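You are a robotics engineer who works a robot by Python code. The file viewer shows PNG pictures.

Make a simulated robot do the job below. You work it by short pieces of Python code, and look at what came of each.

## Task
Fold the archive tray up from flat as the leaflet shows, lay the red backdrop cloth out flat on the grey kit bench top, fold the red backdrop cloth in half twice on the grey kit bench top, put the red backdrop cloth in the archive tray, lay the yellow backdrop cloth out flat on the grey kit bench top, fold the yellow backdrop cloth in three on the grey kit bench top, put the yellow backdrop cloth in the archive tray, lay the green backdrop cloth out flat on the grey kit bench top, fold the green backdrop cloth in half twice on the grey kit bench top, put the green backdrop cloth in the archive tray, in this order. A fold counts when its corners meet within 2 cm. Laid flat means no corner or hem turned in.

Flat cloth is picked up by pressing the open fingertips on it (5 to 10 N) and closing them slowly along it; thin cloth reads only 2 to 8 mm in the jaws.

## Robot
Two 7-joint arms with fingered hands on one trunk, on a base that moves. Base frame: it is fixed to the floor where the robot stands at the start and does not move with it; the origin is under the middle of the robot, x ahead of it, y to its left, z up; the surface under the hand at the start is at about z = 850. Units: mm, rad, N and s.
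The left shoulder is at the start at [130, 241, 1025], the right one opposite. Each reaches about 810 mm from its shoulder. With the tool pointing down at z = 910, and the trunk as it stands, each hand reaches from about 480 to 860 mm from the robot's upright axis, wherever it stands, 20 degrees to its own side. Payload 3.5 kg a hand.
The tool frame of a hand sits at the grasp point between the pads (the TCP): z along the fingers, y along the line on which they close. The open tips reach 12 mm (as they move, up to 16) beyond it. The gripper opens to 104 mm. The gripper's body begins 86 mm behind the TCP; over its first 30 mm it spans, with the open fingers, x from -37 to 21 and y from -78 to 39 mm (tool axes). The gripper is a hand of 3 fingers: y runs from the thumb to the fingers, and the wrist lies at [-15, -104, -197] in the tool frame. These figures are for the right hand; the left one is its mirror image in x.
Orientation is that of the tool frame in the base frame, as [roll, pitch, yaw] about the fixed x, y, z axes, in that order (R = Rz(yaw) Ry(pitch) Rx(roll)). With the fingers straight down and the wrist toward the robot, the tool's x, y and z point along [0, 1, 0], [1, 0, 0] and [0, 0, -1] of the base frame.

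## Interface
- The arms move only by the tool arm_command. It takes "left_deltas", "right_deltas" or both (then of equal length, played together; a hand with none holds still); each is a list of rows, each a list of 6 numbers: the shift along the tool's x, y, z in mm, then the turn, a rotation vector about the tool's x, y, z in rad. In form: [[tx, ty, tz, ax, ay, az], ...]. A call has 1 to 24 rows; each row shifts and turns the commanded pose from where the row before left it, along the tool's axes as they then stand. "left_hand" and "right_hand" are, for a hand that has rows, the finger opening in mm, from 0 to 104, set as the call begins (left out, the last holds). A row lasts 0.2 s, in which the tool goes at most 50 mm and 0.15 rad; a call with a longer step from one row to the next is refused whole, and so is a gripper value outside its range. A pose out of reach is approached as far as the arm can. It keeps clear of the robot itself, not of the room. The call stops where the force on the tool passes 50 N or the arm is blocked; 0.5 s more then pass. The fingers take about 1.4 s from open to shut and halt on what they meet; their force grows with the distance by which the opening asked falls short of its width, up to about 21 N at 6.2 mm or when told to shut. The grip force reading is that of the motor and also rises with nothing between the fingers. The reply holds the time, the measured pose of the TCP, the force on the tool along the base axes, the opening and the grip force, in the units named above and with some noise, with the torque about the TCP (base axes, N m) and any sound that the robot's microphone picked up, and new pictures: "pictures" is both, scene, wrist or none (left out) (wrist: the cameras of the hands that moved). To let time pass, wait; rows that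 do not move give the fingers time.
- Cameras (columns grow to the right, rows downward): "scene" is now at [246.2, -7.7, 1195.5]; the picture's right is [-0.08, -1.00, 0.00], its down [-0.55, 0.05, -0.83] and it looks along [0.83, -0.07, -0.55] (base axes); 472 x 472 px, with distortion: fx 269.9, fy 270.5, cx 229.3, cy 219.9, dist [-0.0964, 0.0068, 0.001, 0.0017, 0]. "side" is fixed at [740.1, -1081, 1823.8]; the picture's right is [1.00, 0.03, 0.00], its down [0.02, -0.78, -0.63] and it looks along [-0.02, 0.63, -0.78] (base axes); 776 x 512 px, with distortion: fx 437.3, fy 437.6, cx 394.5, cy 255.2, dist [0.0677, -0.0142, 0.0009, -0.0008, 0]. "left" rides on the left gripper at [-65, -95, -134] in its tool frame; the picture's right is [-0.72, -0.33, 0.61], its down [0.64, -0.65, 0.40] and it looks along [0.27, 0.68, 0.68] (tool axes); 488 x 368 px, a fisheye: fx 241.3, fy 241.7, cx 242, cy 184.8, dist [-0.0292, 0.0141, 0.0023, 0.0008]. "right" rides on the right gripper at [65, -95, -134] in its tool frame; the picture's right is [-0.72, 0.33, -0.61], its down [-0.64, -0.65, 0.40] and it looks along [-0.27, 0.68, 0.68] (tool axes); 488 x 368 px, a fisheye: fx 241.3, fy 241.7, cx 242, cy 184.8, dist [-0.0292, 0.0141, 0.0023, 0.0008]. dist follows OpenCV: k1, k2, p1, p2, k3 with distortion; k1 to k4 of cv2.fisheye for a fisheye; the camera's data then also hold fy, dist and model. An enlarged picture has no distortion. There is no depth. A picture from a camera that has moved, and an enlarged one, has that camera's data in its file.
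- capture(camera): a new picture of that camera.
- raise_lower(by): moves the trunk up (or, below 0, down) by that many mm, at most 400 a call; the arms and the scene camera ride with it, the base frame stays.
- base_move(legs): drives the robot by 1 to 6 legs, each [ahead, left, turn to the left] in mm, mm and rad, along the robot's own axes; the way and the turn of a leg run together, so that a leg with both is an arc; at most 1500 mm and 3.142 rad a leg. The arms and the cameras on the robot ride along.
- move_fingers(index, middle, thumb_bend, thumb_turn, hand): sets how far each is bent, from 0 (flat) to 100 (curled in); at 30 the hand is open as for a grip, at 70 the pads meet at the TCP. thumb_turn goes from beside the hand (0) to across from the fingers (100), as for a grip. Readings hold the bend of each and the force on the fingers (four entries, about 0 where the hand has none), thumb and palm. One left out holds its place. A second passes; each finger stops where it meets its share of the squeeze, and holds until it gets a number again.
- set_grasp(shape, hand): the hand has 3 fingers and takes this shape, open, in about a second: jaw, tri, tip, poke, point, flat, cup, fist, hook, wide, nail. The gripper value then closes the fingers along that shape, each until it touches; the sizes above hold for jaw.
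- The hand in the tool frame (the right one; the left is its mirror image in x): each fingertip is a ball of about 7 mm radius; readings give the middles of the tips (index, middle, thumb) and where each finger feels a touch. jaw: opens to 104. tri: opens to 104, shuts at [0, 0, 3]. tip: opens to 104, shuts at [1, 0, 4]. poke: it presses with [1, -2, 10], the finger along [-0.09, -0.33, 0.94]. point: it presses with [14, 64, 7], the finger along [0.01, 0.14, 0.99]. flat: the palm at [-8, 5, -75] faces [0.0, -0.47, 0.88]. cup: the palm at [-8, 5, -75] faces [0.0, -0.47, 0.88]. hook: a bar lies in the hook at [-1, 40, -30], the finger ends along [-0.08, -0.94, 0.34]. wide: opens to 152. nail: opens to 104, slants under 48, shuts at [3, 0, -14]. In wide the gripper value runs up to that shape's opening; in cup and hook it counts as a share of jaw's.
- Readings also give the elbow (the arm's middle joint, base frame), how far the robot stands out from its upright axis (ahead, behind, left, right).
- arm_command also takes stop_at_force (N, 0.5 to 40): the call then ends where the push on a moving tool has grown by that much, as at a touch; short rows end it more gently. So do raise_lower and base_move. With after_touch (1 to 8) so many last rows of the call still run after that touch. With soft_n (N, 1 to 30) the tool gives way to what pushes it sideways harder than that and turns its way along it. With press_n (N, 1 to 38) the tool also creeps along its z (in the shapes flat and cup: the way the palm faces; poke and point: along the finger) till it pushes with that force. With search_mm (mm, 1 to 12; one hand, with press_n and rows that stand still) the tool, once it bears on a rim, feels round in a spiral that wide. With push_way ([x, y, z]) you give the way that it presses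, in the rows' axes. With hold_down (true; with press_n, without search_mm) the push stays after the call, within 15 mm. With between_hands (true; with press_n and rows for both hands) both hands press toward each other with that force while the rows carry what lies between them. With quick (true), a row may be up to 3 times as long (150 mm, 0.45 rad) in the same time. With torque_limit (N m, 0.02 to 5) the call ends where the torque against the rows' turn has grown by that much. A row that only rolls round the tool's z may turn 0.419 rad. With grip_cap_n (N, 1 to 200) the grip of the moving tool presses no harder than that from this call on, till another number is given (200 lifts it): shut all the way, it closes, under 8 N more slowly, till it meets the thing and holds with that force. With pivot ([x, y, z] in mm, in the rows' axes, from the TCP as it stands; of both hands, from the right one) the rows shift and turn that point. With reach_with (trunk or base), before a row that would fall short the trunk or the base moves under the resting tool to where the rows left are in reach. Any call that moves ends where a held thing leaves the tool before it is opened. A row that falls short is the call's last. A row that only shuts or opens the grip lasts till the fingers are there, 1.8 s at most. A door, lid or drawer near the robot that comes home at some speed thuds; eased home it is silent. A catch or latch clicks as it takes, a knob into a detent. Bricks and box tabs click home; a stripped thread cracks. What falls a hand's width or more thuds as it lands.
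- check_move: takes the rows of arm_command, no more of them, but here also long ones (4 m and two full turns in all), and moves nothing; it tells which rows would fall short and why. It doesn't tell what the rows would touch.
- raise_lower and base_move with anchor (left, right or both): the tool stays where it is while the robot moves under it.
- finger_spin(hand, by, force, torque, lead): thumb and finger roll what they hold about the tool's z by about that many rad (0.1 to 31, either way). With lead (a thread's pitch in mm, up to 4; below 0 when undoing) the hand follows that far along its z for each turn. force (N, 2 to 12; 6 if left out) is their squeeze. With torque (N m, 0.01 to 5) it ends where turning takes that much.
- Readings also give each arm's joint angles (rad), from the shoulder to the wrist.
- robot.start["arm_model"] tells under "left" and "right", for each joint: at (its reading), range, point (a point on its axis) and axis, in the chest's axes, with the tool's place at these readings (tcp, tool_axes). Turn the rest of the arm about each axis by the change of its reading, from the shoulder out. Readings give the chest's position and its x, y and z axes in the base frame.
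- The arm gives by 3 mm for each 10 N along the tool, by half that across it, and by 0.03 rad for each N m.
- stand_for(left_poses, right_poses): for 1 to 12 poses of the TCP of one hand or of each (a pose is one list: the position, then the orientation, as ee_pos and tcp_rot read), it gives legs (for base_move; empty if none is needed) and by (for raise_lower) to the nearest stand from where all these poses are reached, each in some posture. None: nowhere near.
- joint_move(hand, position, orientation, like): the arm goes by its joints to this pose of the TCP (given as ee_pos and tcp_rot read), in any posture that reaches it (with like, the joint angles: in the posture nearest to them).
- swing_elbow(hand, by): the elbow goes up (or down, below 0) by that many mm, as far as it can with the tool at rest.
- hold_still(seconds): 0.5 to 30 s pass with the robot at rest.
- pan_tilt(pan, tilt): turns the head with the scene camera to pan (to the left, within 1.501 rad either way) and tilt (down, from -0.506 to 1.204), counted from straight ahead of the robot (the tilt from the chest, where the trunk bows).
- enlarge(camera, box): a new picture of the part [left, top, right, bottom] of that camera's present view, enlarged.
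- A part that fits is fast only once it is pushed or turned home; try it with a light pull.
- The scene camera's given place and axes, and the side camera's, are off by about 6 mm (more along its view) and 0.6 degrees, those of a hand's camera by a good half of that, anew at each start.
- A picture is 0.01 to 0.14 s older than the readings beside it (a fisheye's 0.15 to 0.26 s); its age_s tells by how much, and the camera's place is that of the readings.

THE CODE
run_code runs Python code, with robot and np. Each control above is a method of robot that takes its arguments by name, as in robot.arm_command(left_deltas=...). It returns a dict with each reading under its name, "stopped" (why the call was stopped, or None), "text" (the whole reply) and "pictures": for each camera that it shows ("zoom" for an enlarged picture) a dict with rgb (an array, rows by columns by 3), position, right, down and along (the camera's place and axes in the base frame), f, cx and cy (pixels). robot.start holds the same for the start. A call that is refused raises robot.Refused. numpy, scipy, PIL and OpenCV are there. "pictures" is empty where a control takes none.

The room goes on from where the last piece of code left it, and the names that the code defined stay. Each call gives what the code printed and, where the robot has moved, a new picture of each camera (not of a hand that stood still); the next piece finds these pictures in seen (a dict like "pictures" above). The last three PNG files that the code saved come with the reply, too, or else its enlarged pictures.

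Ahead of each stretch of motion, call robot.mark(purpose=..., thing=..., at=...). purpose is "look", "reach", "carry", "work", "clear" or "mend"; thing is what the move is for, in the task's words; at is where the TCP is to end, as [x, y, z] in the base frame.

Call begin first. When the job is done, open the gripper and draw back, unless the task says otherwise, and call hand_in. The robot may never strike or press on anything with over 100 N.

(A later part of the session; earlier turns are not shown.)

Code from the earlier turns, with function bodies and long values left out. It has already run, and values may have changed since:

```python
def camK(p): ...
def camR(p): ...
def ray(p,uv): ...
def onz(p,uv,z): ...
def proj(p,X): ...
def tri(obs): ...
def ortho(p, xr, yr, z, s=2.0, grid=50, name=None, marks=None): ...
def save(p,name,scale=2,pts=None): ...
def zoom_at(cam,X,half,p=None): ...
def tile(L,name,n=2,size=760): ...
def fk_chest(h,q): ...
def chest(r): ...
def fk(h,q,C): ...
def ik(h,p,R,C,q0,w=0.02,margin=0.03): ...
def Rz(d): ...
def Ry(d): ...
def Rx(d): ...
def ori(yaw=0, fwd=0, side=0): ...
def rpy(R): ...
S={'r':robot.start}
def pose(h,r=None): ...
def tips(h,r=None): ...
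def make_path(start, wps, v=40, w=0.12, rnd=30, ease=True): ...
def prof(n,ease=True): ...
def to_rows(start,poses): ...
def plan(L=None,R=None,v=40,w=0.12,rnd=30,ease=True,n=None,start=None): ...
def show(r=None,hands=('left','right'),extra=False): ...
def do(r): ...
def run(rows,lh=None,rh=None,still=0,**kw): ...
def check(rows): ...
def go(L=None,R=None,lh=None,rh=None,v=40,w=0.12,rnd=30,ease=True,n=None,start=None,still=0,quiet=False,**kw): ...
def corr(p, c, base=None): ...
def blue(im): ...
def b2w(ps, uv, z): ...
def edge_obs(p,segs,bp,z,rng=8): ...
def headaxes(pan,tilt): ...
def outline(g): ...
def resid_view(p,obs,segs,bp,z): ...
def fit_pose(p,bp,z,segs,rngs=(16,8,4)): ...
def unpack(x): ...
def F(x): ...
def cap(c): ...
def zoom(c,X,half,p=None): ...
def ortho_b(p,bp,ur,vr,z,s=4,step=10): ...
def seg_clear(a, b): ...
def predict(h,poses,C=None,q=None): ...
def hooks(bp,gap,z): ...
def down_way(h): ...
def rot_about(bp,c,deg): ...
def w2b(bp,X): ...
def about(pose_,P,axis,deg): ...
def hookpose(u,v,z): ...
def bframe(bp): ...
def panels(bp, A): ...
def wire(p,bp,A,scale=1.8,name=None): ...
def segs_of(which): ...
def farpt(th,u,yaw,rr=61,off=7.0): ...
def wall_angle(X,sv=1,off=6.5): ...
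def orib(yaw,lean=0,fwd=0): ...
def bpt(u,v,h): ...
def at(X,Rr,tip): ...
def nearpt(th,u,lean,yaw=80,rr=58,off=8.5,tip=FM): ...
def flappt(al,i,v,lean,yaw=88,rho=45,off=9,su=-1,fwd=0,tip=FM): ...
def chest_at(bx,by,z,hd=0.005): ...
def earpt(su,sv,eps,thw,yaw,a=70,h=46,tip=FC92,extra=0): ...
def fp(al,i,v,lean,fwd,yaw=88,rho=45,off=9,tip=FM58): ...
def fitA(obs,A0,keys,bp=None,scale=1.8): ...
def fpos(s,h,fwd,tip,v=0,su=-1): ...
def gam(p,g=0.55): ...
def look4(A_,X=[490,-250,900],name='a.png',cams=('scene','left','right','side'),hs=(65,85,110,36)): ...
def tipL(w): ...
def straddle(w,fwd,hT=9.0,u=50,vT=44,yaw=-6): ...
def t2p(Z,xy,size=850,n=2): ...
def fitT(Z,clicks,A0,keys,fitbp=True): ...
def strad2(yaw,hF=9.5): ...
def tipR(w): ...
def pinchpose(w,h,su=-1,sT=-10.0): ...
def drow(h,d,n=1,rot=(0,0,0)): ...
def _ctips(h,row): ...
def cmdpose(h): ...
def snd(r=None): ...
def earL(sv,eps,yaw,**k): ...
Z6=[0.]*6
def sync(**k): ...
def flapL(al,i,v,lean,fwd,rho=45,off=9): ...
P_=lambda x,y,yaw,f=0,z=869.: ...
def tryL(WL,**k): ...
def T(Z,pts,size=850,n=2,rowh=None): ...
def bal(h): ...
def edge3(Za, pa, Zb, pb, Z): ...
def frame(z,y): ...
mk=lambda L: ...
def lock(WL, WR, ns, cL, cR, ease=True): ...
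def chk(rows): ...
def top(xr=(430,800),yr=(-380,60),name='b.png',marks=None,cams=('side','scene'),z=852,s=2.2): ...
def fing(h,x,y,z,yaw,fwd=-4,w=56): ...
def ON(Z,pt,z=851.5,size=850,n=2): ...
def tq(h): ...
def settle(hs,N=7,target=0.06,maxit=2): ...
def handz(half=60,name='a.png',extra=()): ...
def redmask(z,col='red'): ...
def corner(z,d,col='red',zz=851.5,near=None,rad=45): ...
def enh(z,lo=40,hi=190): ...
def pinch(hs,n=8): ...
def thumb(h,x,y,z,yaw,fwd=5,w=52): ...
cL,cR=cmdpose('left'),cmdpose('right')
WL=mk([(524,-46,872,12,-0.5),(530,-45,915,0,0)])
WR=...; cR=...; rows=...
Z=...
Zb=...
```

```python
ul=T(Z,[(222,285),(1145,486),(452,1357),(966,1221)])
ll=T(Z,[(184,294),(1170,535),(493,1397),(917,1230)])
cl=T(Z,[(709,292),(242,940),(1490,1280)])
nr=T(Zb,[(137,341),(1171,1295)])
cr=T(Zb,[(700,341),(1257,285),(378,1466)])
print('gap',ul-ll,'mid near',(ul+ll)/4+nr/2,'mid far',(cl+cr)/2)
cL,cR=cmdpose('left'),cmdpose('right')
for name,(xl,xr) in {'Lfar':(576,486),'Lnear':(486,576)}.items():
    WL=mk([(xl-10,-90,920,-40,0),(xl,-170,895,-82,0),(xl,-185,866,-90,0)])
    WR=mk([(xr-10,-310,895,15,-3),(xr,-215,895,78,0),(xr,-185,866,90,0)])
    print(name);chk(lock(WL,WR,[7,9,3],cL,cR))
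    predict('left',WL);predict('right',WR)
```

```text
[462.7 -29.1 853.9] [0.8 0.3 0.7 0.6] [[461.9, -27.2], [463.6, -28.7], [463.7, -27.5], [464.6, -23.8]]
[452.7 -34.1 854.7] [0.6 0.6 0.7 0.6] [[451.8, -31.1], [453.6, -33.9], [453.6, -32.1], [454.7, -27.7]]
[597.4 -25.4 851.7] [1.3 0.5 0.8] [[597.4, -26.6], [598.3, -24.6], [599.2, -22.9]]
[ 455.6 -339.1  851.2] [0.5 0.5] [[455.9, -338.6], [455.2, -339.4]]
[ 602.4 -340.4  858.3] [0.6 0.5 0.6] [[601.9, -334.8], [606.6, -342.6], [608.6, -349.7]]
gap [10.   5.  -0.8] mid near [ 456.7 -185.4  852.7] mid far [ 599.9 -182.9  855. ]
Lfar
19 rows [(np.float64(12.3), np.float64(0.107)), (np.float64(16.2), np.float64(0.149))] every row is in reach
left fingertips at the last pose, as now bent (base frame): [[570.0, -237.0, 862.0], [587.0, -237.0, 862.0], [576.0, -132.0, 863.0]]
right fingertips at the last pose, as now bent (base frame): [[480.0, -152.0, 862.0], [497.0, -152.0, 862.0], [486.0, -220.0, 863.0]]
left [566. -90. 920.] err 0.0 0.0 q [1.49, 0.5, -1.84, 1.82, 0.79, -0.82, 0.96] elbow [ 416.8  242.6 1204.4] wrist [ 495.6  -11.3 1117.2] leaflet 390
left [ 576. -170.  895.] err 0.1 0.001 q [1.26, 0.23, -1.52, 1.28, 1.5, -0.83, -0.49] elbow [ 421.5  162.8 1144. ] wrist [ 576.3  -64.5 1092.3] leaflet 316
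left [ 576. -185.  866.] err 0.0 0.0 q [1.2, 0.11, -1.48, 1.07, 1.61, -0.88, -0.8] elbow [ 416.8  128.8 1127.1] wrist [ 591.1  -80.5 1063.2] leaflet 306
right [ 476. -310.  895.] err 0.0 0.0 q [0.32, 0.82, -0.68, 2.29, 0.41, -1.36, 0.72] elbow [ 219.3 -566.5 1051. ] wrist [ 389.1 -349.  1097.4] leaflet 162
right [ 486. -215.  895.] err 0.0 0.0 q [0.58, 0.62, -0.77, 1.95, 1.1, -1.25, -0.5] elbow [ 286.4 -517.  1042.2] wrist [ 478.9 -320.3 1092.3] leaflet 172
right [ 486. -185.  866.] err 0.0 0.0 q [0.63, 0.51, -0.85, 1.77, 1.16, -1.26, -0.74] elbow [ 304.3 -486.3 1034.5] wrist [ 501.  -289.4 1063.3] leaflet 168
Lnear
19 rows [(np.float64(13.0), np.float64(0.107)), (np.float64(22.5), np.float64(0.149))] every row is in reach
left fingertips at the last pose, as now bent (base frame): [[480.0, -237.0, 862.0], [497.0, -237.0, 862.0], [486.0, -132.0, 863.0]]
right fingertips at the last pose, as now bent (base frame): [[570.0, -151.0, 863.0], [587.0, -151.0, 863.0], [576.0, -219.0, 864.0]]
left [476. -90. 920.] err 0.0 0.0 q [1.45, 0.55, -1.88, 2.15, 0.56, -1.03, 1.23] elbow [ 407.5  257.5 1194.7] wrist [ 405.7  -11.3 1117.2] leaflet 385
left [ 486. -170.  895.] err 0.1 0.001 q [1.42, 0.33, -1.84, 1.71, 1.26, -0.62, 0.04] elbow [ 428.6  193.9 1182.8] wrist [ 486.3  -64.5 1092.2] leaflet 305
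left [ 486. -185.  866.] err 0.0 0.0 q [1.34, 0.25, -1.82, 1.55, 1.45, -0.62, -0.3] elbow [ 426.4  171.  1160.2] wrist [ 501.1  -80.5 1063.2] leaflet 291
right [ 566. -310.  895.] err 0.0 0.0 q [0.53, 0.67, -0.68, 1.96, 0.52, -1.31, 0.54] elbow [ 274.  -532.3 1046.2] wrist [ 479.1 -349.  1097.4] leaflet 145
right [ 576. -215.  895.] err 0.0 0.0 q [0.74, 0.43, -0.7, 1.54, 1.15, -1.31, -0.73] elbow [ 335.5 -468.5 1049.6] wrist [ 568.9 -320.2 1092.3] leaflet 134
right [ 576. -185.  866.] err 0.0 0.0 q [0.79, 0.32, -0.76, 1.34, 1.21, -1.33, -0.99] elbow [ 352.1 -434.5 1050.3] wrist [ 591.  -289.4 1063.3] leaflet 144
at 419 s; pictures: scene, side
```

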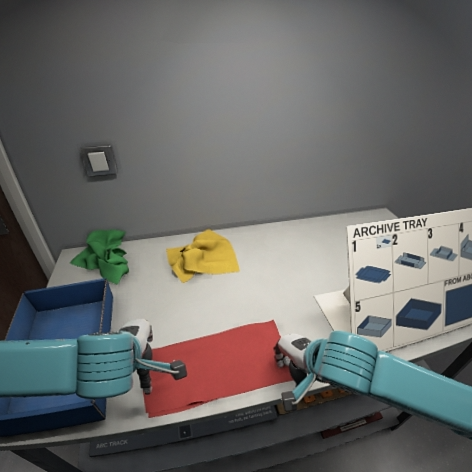

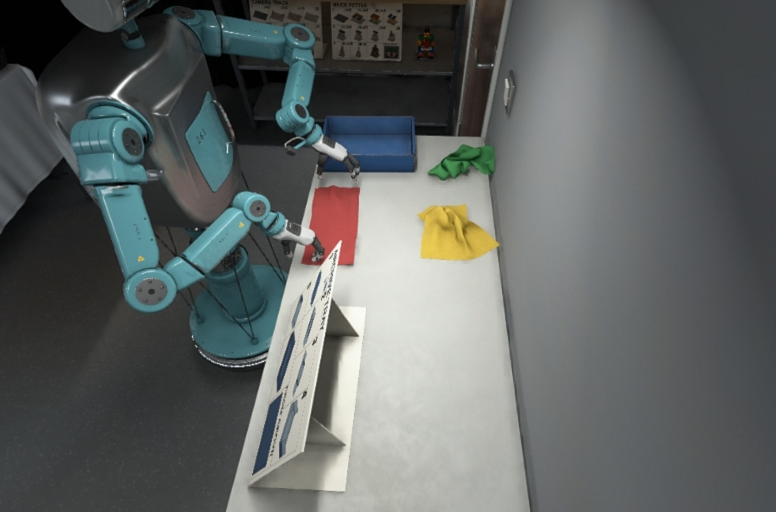

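```python
cL,cR=cmdpose('left'),cmdpose('right')
WL=mk([(562,-95,915,-42,0),(575,-172,890,-83,0),(575,-183.3,866,-89,-0.3)])
WR=mk([(468,-305,895,15,-3),(481,-212,890,80,0),(481,-185,866,91,-0.3)])
rows=lock(WL,WR,[6,9,4],cL,cR)
if chk(rows):
    robot.mark(purpose='reach',thing='red backdrop cloth (centre line, for the second fold)',at=[575,-183,863])
    run(rows,56,56)
    settle(['left','right'])
    show(S['r'],extra=True)
    Z=handz(120,extra=[zoom('scene',(530,-185,860),110),zoom('side',(530,-185,860),60)])
```

```text
19 rows [(np.float64(10.6), np.float64(0.138)), (np.float64(12.7), np.float64(0.158))] every row is in reach
left fingertips at the last pose, as now bent (base frame): [[570.0, -236.0, 861.0], [587.0, -235.0, 861.0], [574.0, -131.0, 863.0]]
right fingertips at the last pose, as now bent (base frame): [[475.0, -152.0, 862.0], [492.0, -152.0, 862.0], [482.0, -220.0, 863.0]]
Traceback (most recent call last):
  File "code155", line 7, in <module>
    run(rows,56,56)
    ~~~^^^^^^^^^^^^
Refused: row 10 steps farther than a row can; nothing moved
at 419 s; pictures: scene, side
```

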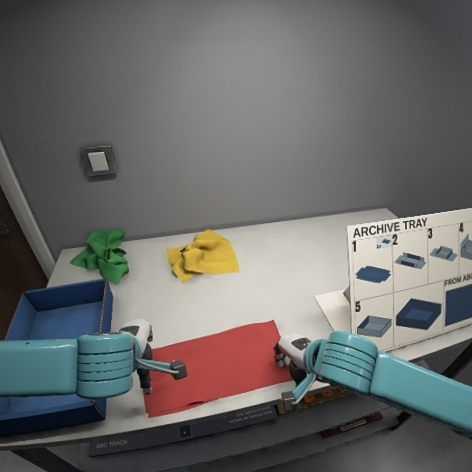

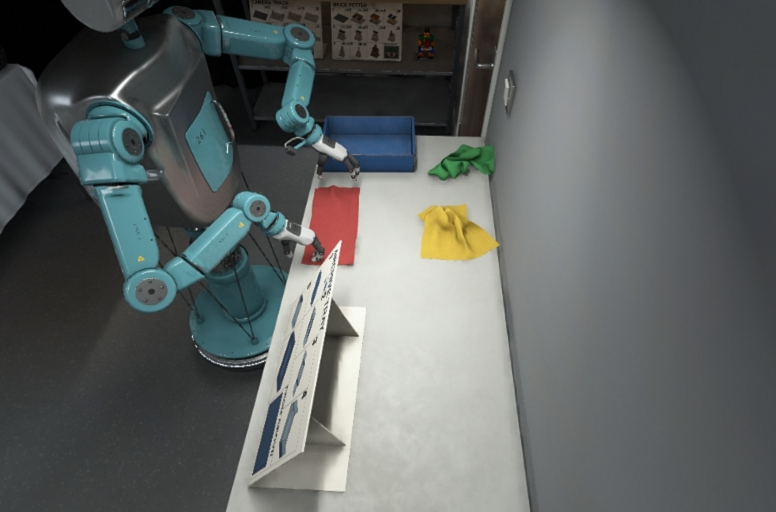

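```python
cL,cR=cmdpose('left'),cmdpose('right')
WL=mk([(537,-50,916,-8,0),(560,-100,912,-45,0),(575,-170,890,-80,0),(575,-183.3,866,-89,-0.3)])
WR=[(cR[0]+[0,0,14],cR[1])]+mk([(470,-285,897,38,-2),(481,-208,890,79,0),(481,-185,866,91,-0.3)])
rows=lock(WL,WR,[2,6,6,4],cL,cR)
if chk(rows):
    run(rows,56,56)
    settle(['left','right'])
    show(S['r'],extra=True)
    Z=handz(120,extra=[zoom('scene',(530,-185,860),110),zoom('side',(530,-185,860),60)])
```

```text
18 rows [(np.float64(14.8), np.float64(0.117)), (np.float64(15.3), np.float64(0.139))] every row is in reach
left fingertips at the last pose, as now bent (base frame): [[570.0, -235.0, 861.0], [587.0, -235.0, 861.0], [574.0, -130.0, 863.0]]
right fingertips at the last pose, as now bent (base frame): [[475.0, -152.0, 862.0], [492.0, -151.0, 862.0], [482.0, -220.0, 864.0]]
{'left': (np.float64(-0.16), 8.0), 'right': (np.float64(0.1), 7.5)}
{'left': (np.float64(0.06), 6.6), 'right': (np.float64(-0.199), 6.1)}
{'left': (np.float64(-0.0), 9.0), 'right': (np.float64(0.28), 8.0)}
t 426.4 stopped: None base [95.3, -116.8, 0.001]
  left [ 575.1 -184.8  862.2] z [ 0. -0. -1.] y [ 0. -1.  0.] F [-1.0, 0.5, 9.0] w 56.4 g 0.0 ff [0.0, 0.0, 0.0, 0.1, 0.0, 0.0]
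    q [1.328, 0.115, -1.751, 1.08, 1.864, -0.707, -0.822] elbow [429.0, 132.4, 1155.7] tips [[569.3, -219.7, 858.3], [587.3, -219.6, 858.0], [574.9, -148.7, 860.0]]
  right [ 481.3 -183.5  862.6] z [-0.  0. -1.] y [-0.  1.  0.] F [-1.5, 1.1, 8.0] w 55.8 g 0.1 ff [0.0, 0.1, 0.1, 0.0, 0.1, 0.0]
    q [0.726, 0.581, -1.009, 1.773, 1.253, -1.138, -0.723] elbow [315.6, -500.8, 1055.0] tips [[475.1, -147.4, 859.2], [492.0, -148.5, 858.5], [481.7, -219.9, 858.6]]
   left joints allow a turn about the tool's z of : [0.524, -0.175]
   right joints allow a turn about the tool's z of : [2.443, -1.396]
at 427 s; pictures: scene, right, left, side, a.png
```

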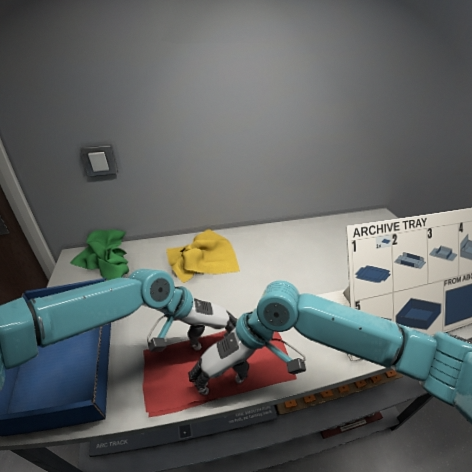

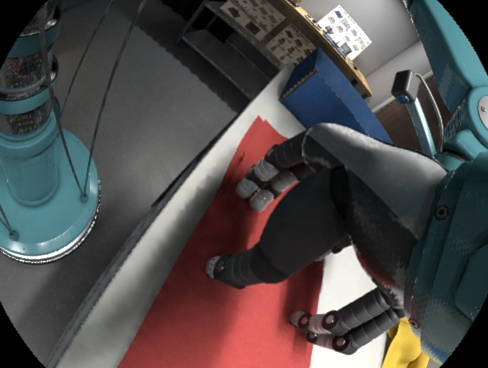

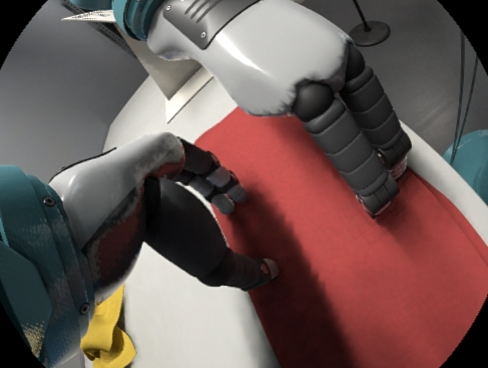

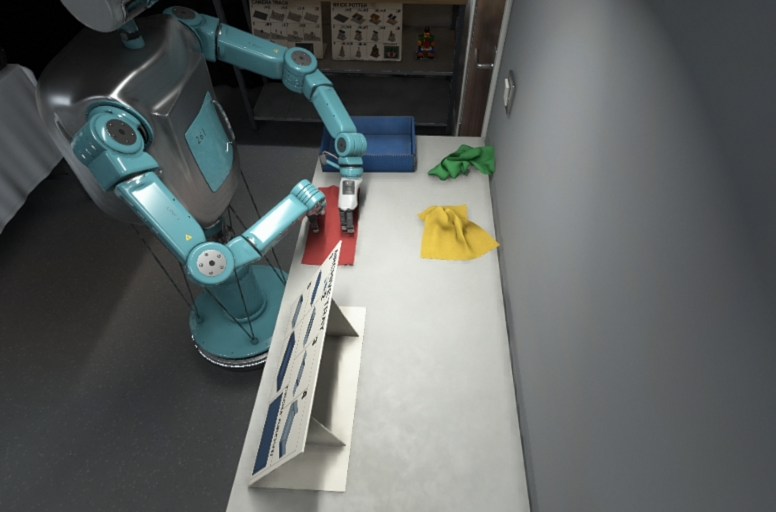

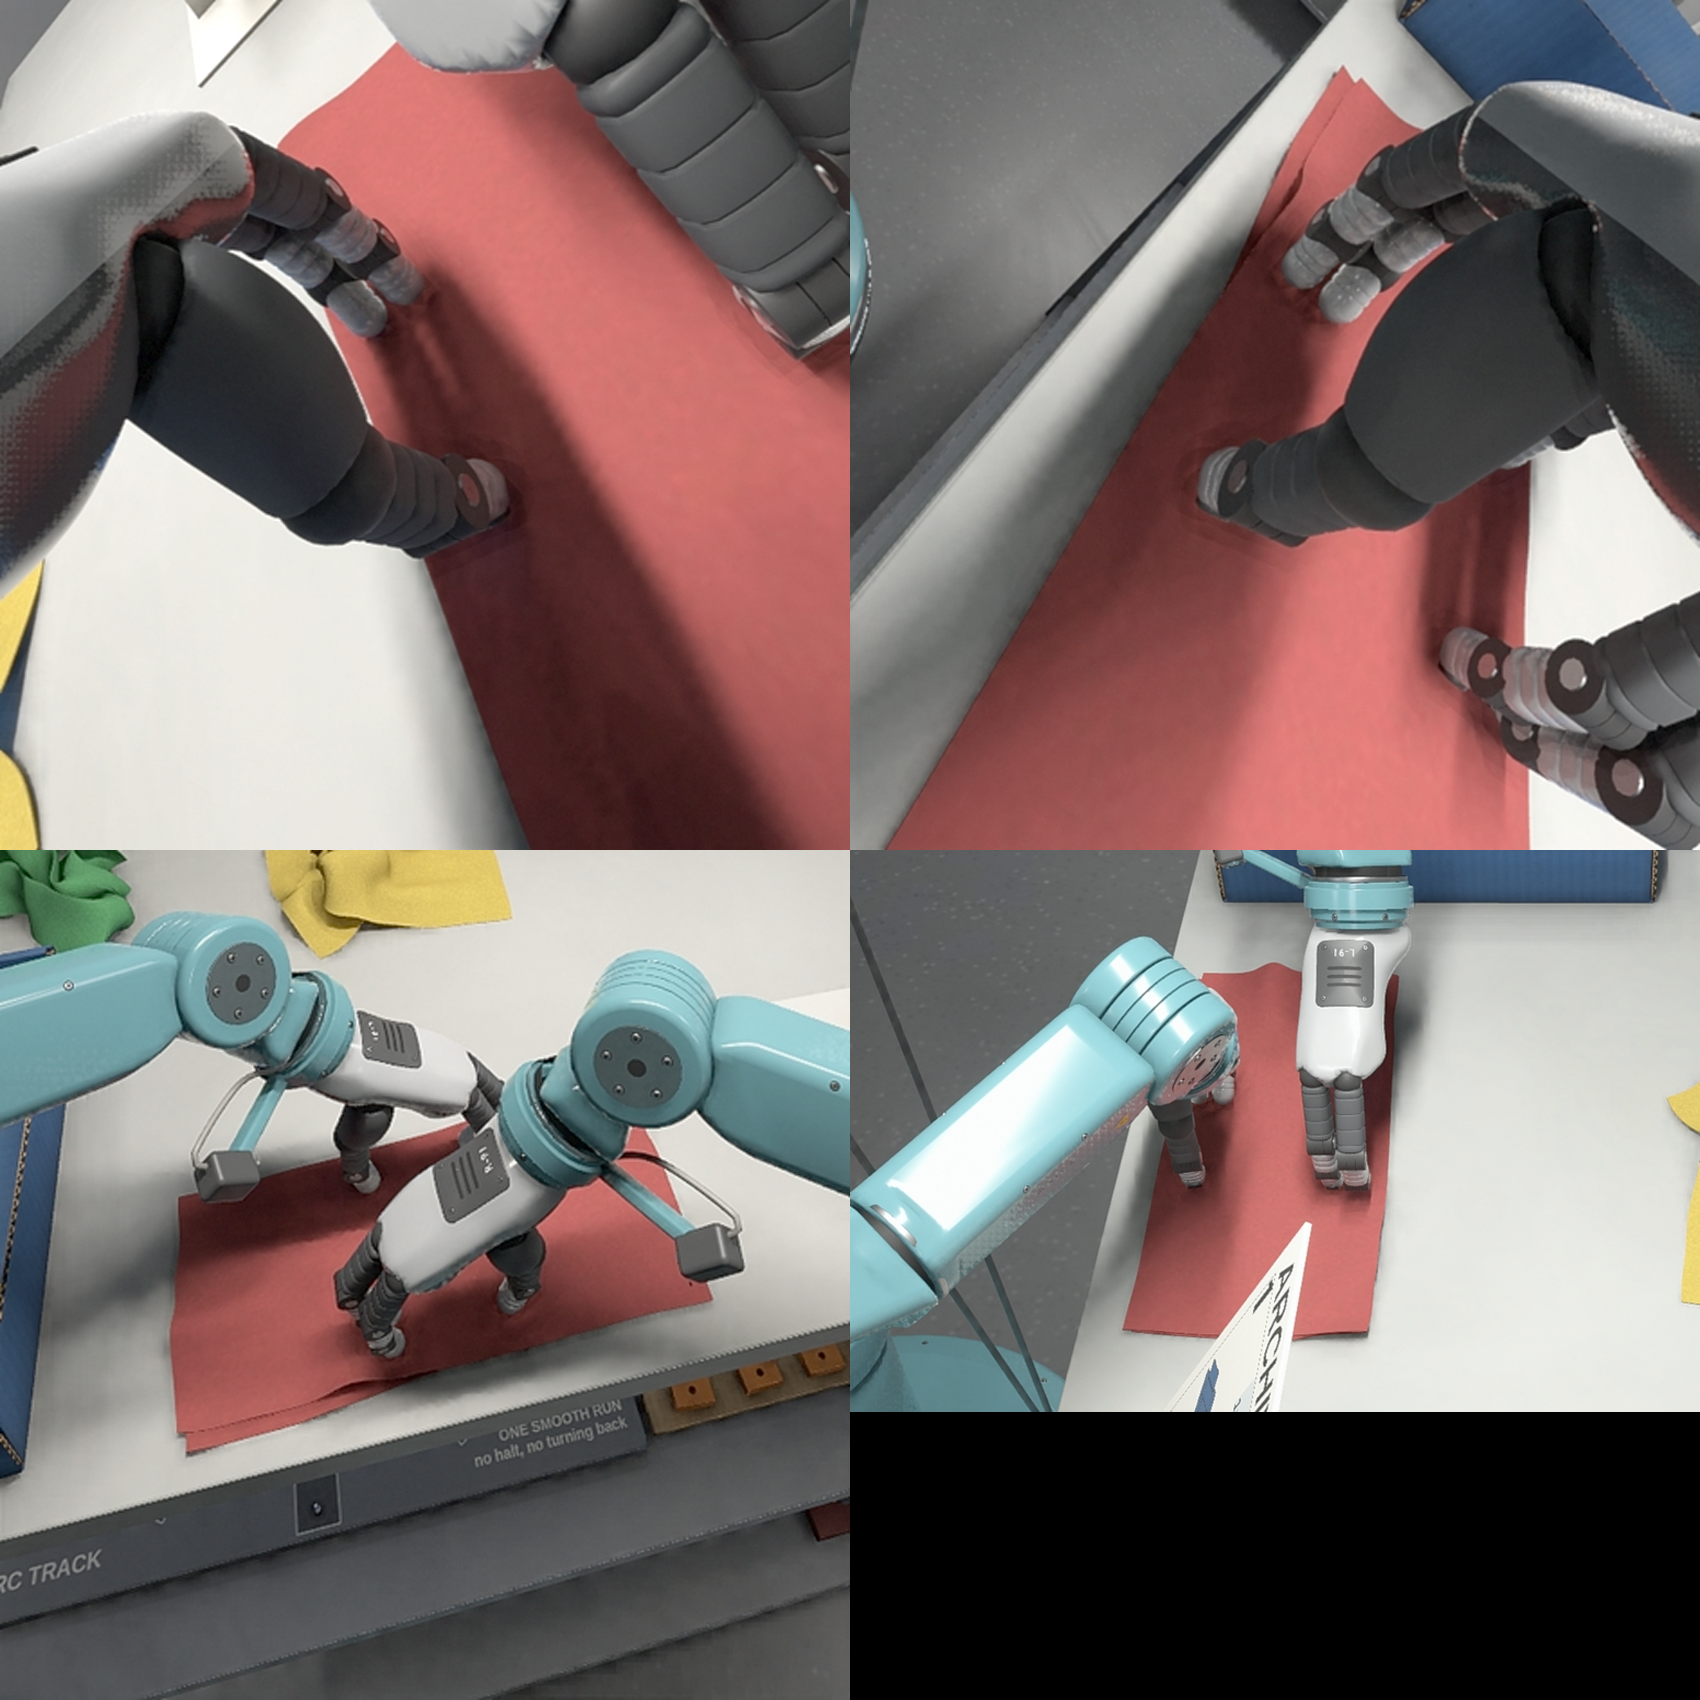

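```python
robot.mark(purpose='work',thing='red backdrop cloth (second fold)',at=[575,-183,863])
do(robot.arm_command(left_deltas=[Z6]*2,right_deltas=[[0,0,0,0.013,0,0],Z6],press_n=7))
print(tq('left'),tq('right'))
rr=[[0,1.2,0,0,0,0]]*6+[Z6]*2
do(robot.arm_command(left_deltas=rr,right_deltas=rr,left_hand=0,right_hand=0,grip_cap_n=7.5,press_n=7))
show(S['r'])
do(robot.arm_command(left_deltas=[Z6]*3,right_deltas=[Z6]*3,left_hand=0,right_hand=0,grip_cap_n=200,press_n=5))
show(S['r'],extra=True)
Z=handz(120,extra=[zoom('scene',(530,-185,860),110),zoom('side',(530,-185,860),60)])
```

```text
(np.float64(0.13988670110968132), 5.2) (np.float64(0.24006336696959824), 8.2)
t 429.8 stopped: None base [95.4, -116.8, 0.001]
  left [ 574.6 -191.4  861.2] z [ 0. -0. -1.] y [ 0. -1.  0.] F [-0.3, -0.5, 4.9] w 19.8 g 7.3 ff [0.1, 0.0, 0.1, 0.0, 0.0, 0.0]
  right [ 481.6 -177.6  862.8] z [ 0.  0. -1.] y [-0.  1.  0.] F [0.7, 0.4, 4.2] w 14.6 g 0.0 ff [0.0, 0.0, 0.1, 0.0, 0.1, 0.1]
   left_mean force : [-0.46, -0.28, 6.45]
   right_mean force : [0.62, -0.56, 6.93]
   left joints allow a turn about the tool's z of : [0.524, -0.175]
   right joints allow a turn about the tool's z of : [2.269, -1.222]
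t 431.3 stopped: None base [95.3, -116.8, 0.001]
  left [ 573.3 -189.6  862.4] z [-0. -0. -1.] y [ 0. -1.  0.] F [-2.6, 0.6, 6.3] w 6.6 g 21.3 ff [0.1, 0.1, 0.1, 0.1, 0.1, 0.0]
    q [1.325, 0.093, -1.747, 1.059, 1.859, -0.712, -0.815] elbow [427.2, 123.1, 1153.8] tips [[568.8, -198.3, 859.8], [583.6, -195.0, 860.9], [573.1, -183.6, 861.4]]
  right [ 481.7 -178.8  862.9] z [ 0.  0. -1.] y [-0.  1.  0.] F [0.6, -2.1, 6.9] w 0.1 g 21.0 ff [0.1, 0.1, 0.1, 0.1, 0.0, 0.0]
    q [0.731, 0.564, -1.016, 1.77, 1.232, -1.141, -0.705] elbow [320.0, -498.8, 1054.5] tips [[475.9, -181.2, 860.2], [491.4, -179.4, 858.9], [481.5, -195.7, 860.7]]
   left_mean force : [-1.29, 0.72, 6.68]
   right_mean force : [0.6, -1.53, 5.36]
   left joints allow a turn about the tool's z of : [0.524, -0.175]
   right joints allow a turn about the tool's z of : [2.269, -1.222]
at 431 s; pictures: scene, right, left, side, a.png
```

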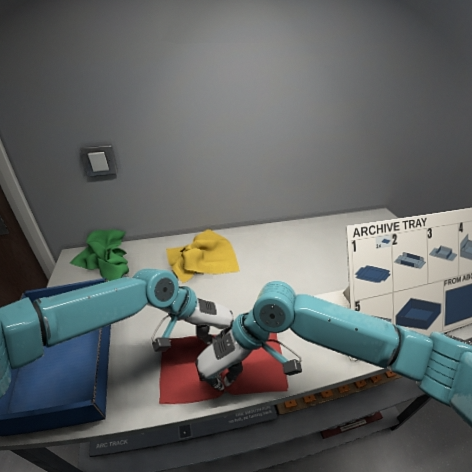

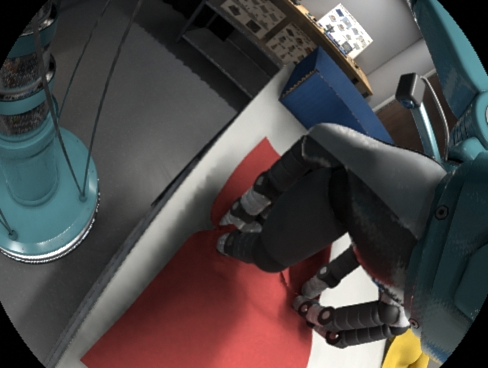

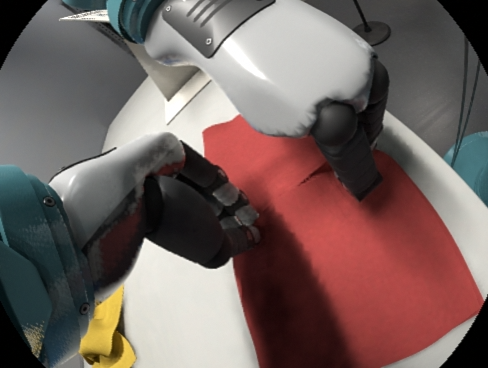

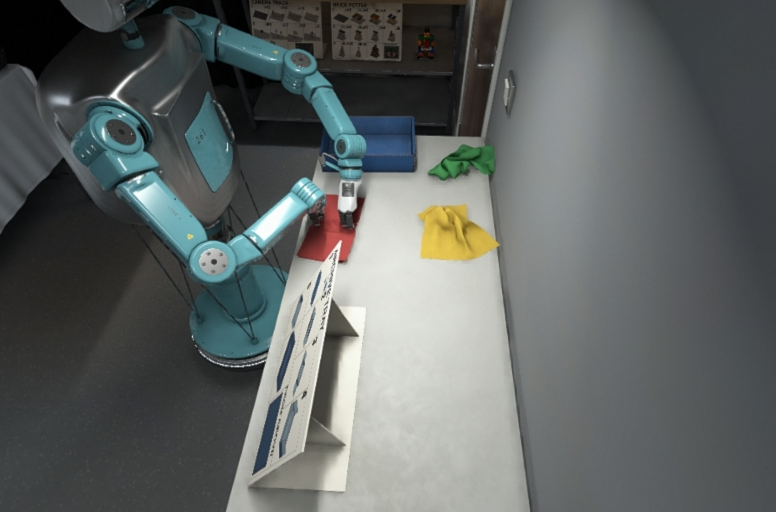

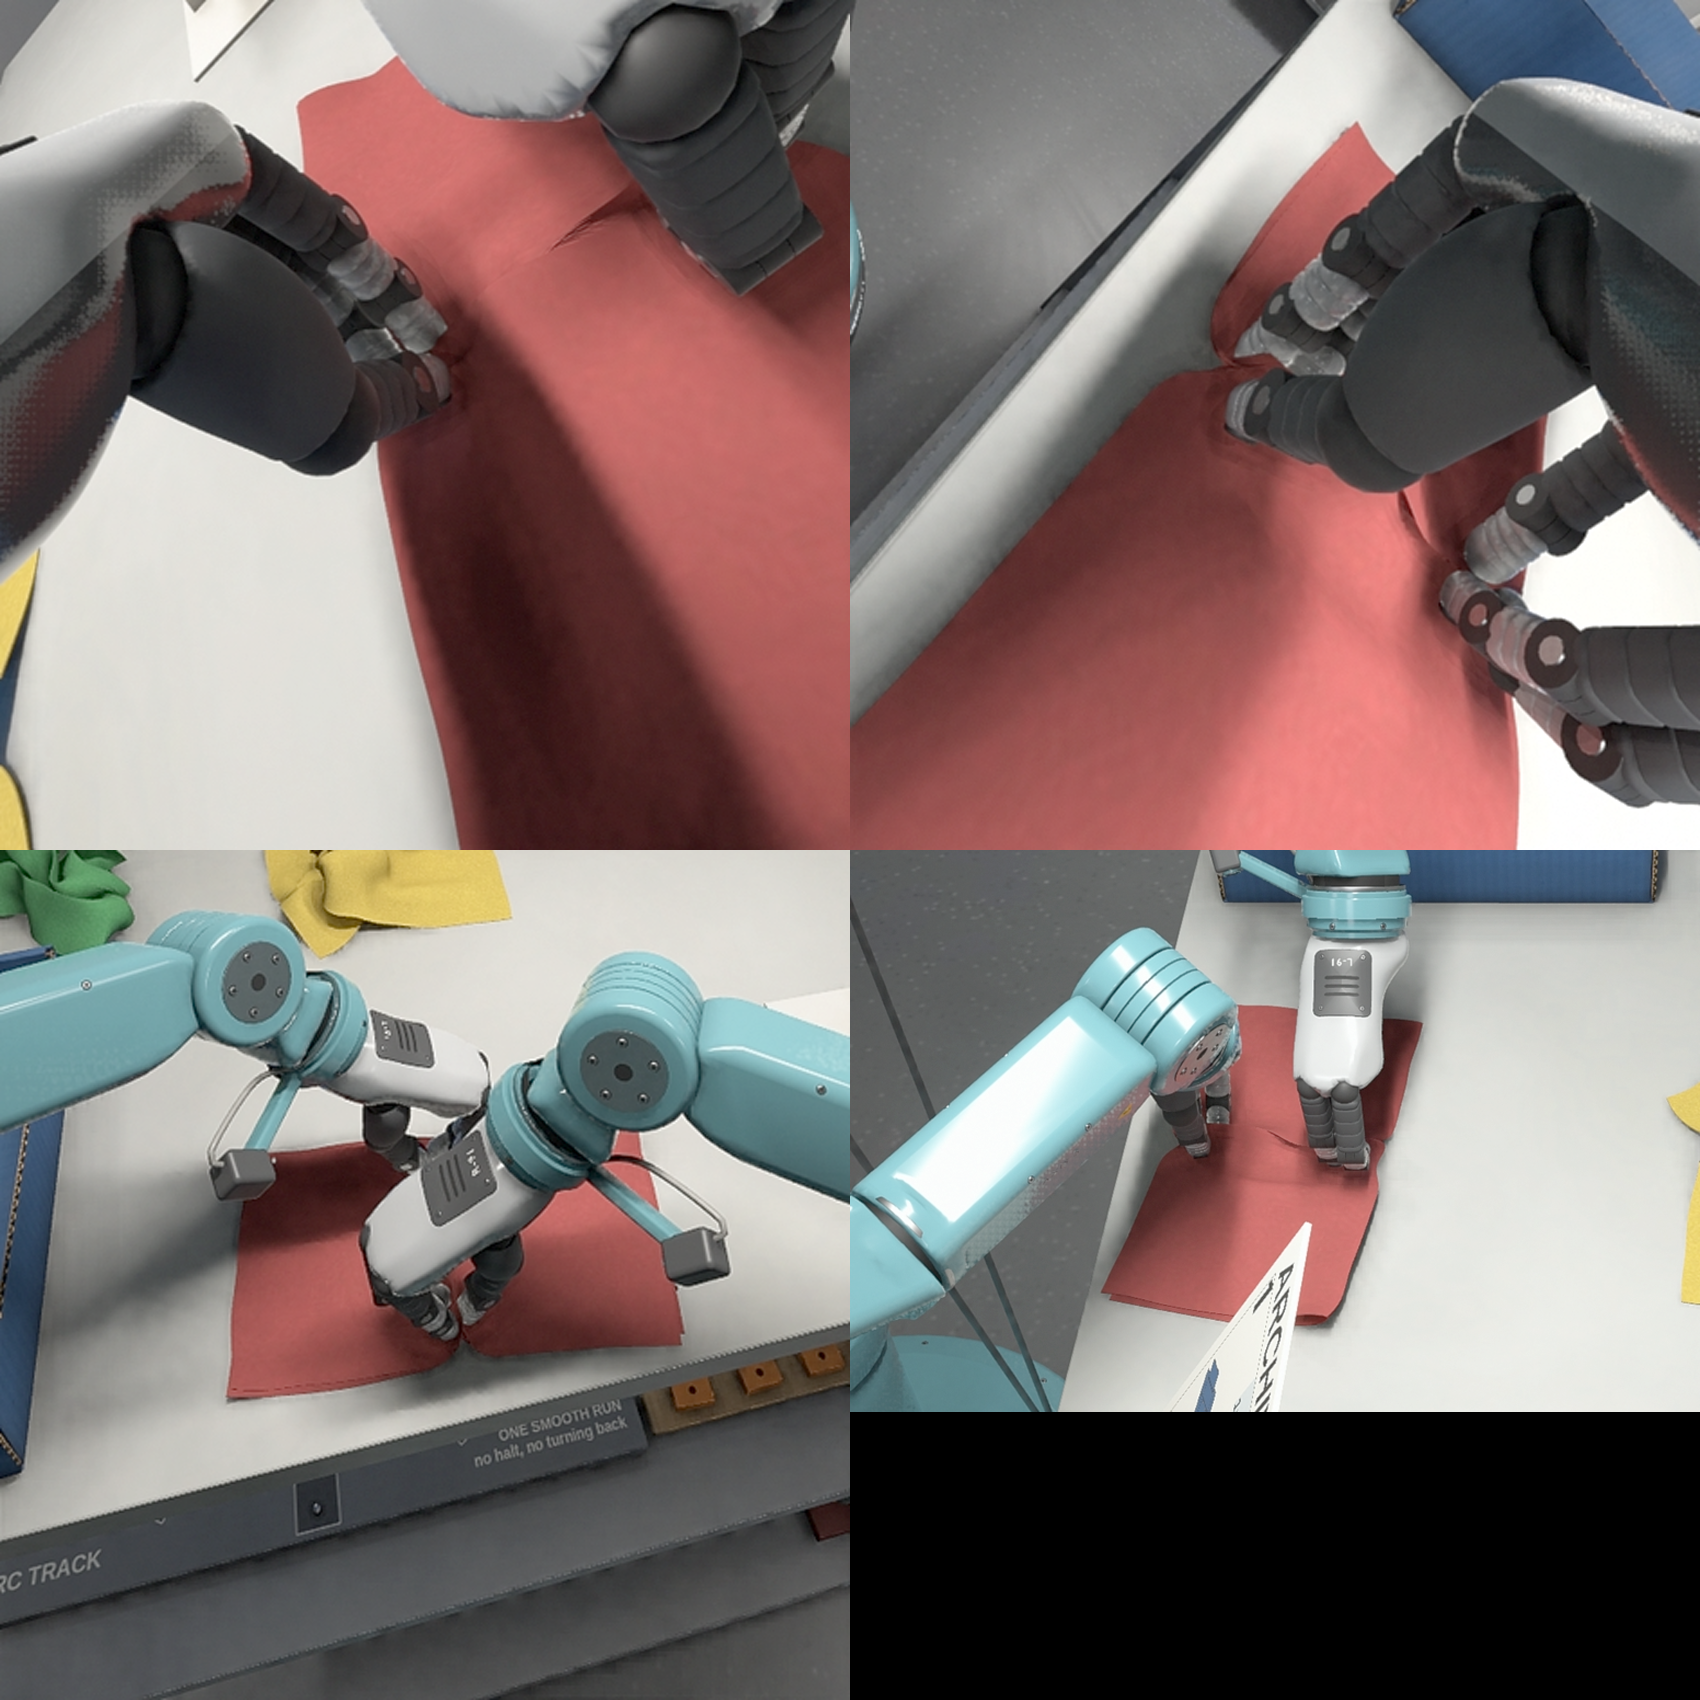

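```python
Z=[zoom('scene',(470,-187,860),24),zoom('right',(470,-187,860),36),zoom('side',(570,-190,860),18),zoom('left',(560,-190,860),45)]
tile([gam(z,0.6) for z in Z],'a.png',2,850)
ZZ=top((420,640),(-370,0),z=852,s=2.6)
```

```text
at 431 s; pictures: a.png, b.png
```

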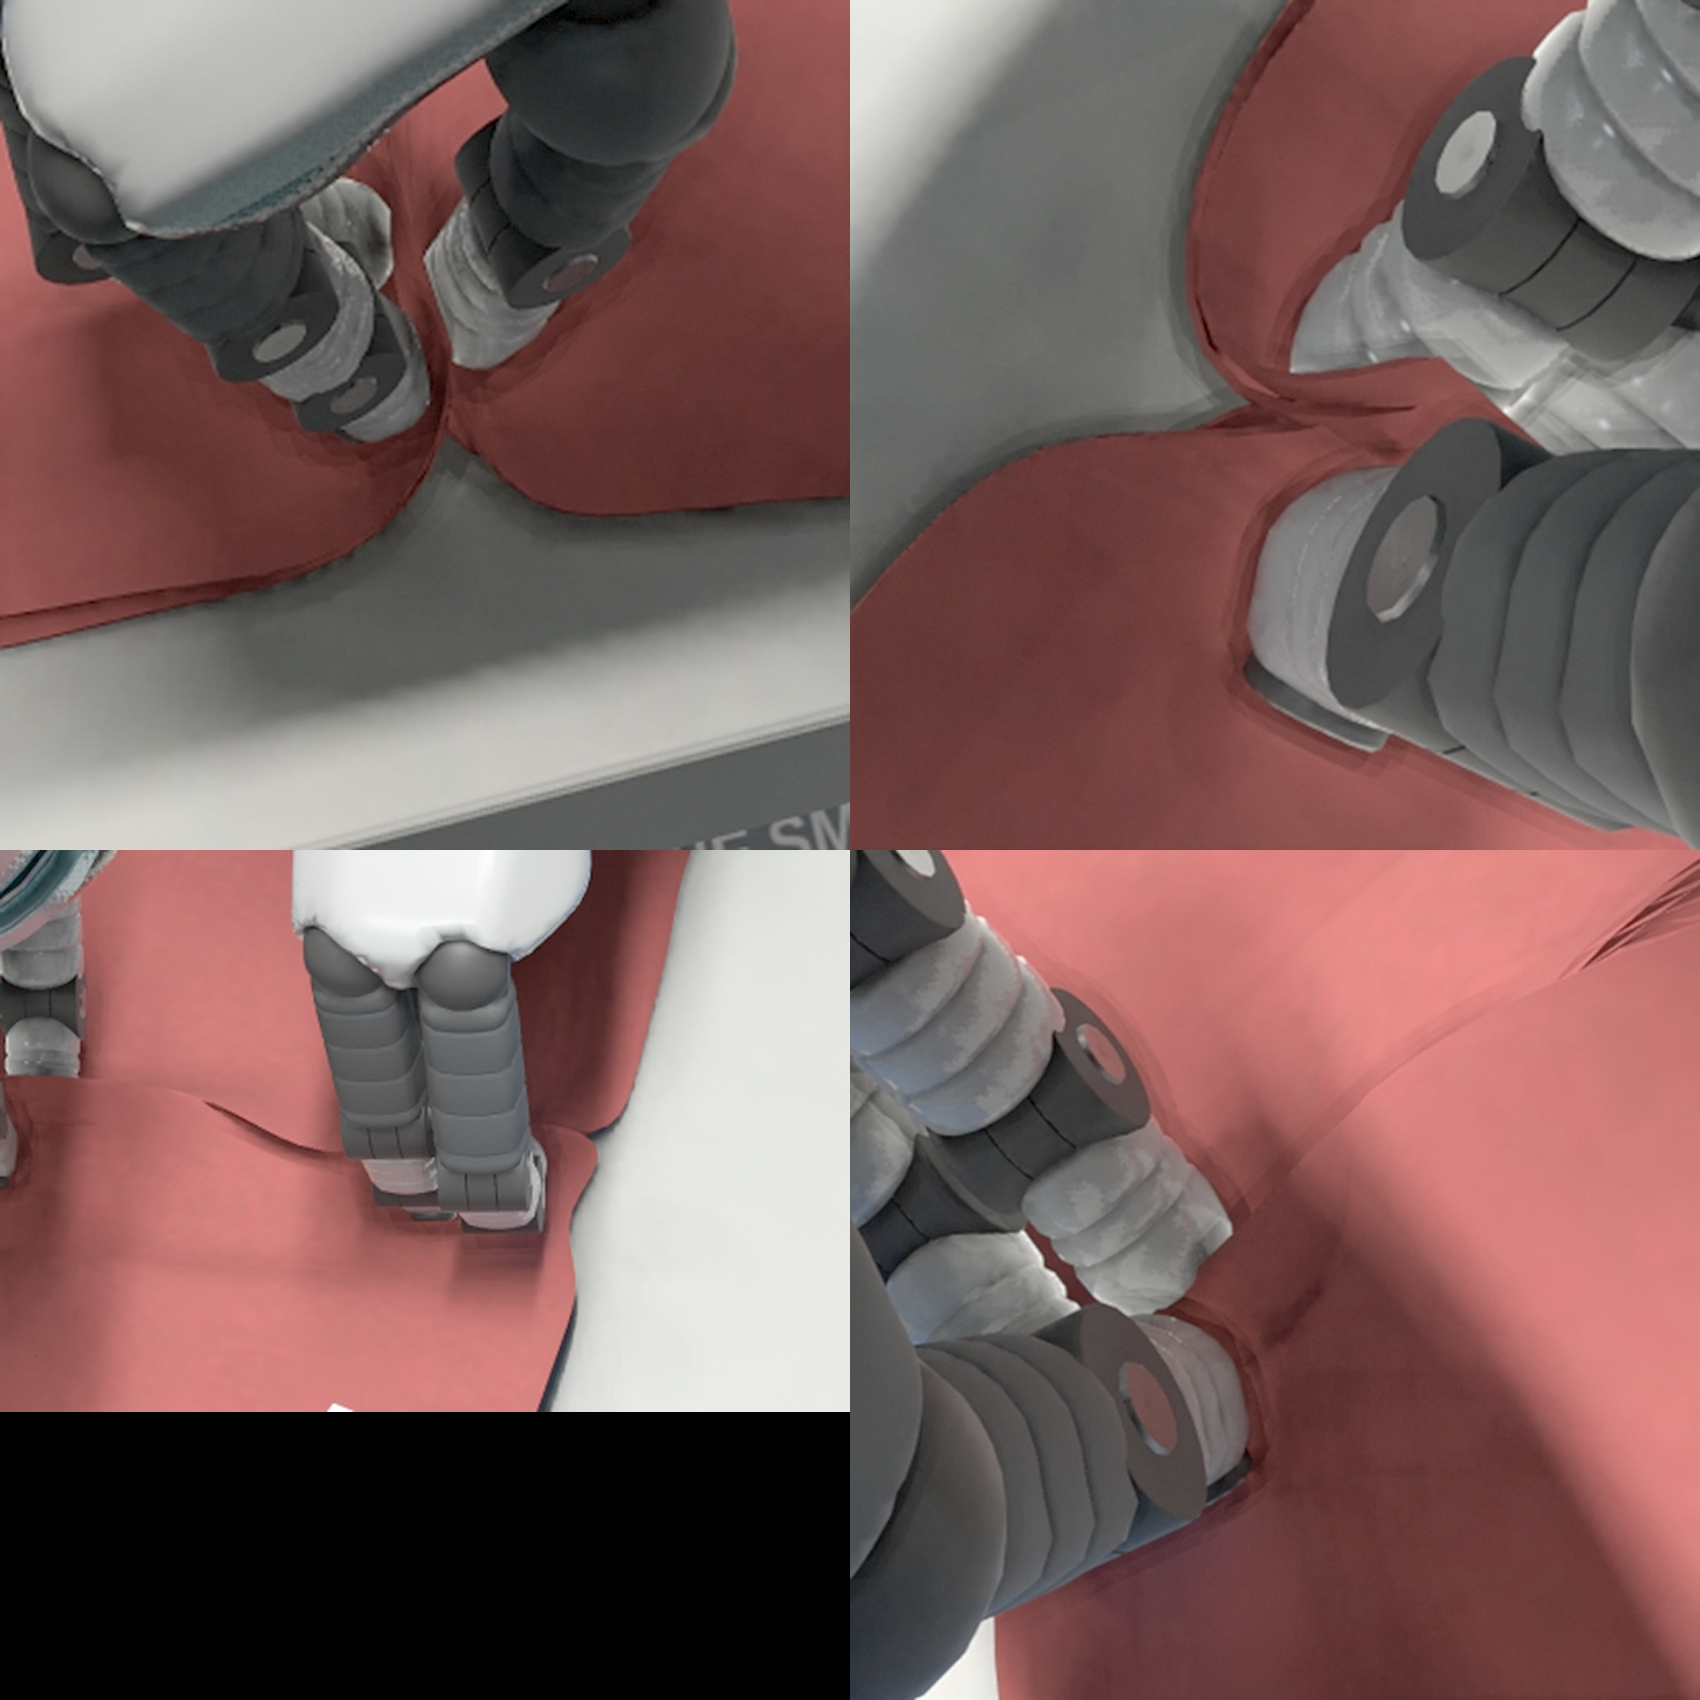

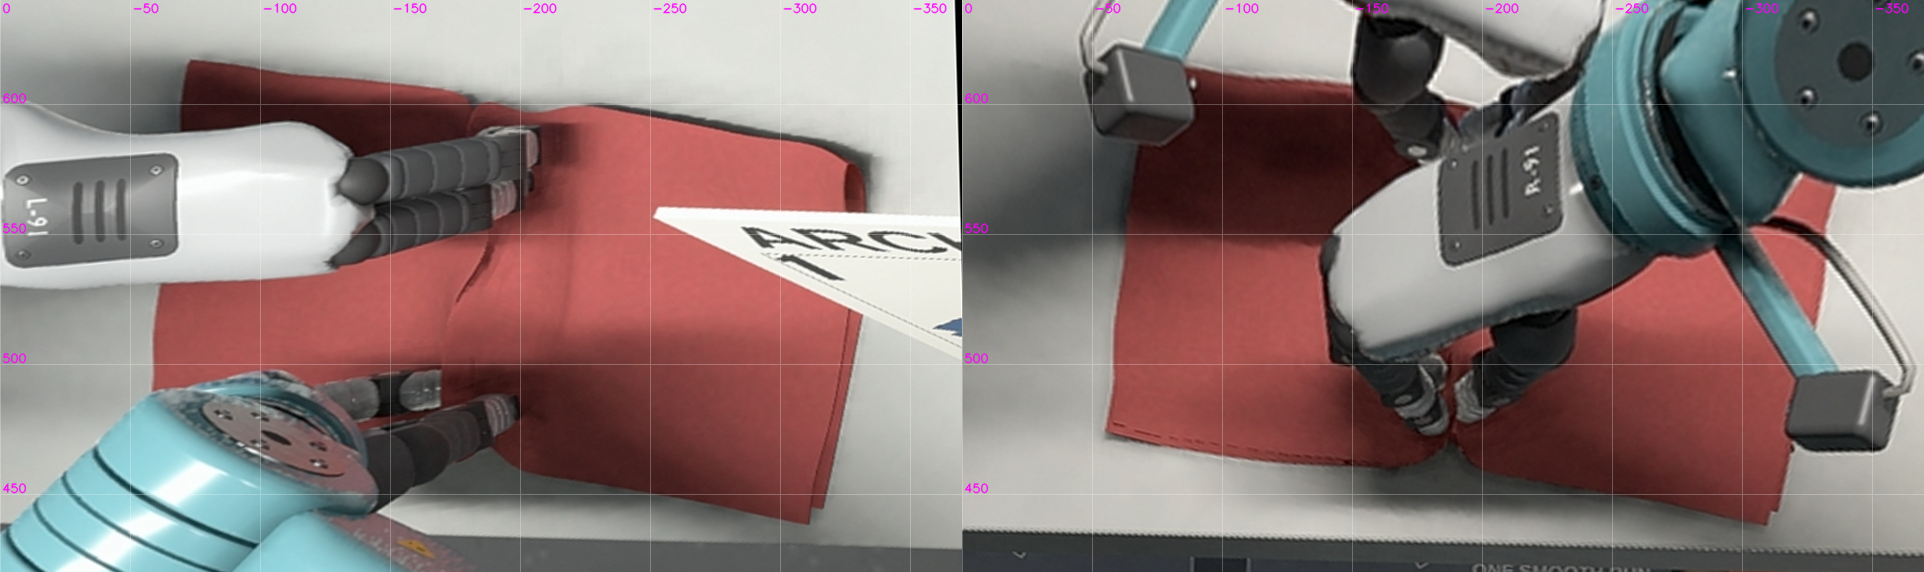

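```python
cL,cR=cmdpose('left'),cmdpose('right')
WL=mk([(575,-189,872,-89,0),(575,-187,892,-89,0)])
WR=mk([(481,-179,870,91,0),(484,-179,892,91,0)])
rows=lock(WL,WR,[2,3],cL,cR)
if chk(rows):
    robot.mark(purpose='mend',thing='red backdrop cloth (pleat fell flat under the left hand)',at=[575,-187,892])
    run(rows,56,None,still=1)
    show(S['r'],extra=True)
    Z=[zoom('scene',(530,-187,860),90),zoom('right',(540,-187,860),130),zoom('side',(550,-190,860),40),zoom('left',(560,-190,860),110)]
    tile([gam(z,0.7) for z in Z],'a.png',2,850)
```

```text
5 rows [(np.float64(7.3), np.float64(0.005)), (np.float64(8.3), np.float64(0.002))] every row is in reach
left fingertips at the last pose, as now bent (base frame): [[571.0, -196.0, 890.0], [585.0, -192.0, 890.0], [575.0, -180.0, 892.0]]
right fingertips at the last pose, as now bent (base frame): [[478.0, -181.0, 890.0], [494.0, -180.0, 888.0], [484.0, -195.0, 890.0]]
t 433.1 stopped: None base [95.3, -116.8, 0.001]
  left [ 575.6 -187.5  893.3] z [-0. -0. -1.] y [ 0. -1.  0.] F [0.2, -0.2, -0.1] w 55.1 g 0.1 ff [0.0, 0.0, 0.0, 0.0, 0.1, 0.1]
    q [1.389, 0.134, -1.738, 1.155, 1.838, -0.74, -0.735] elbow [437.7, 138.0, 1171.7] tips [[569.9, -223.1, 889.6], [587.9, -222.0, 889.6], [575.1, -151.8, 889.7]]
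  right [ 483.2 -179.6  892.8] z [-0.  0. -1.] y [-0.  1.  0.] F [0.2, 0.1, 0.3] w 0.1 g 21.1 ff [0.0, 0.0, 0.1, 0.1, 0.0, 0.0]
    q [0.77, 0.583, -0.991, 1.833, 1.26, -1.194, -0.653] elbow [327.1, -505.1, 1061.4] tips [[477.0, -181.3, 889.9], [492.9, -180.1, 888.8], [481.8, -195.9, 890.8]]
   left joints allow a turn about the tool's z of : [0.524, -0.175]
   right joints allow a turn about the tool's z of : [2.269, -1.222]
at 433 s; pictures: scene, right, left, side, a.png
```

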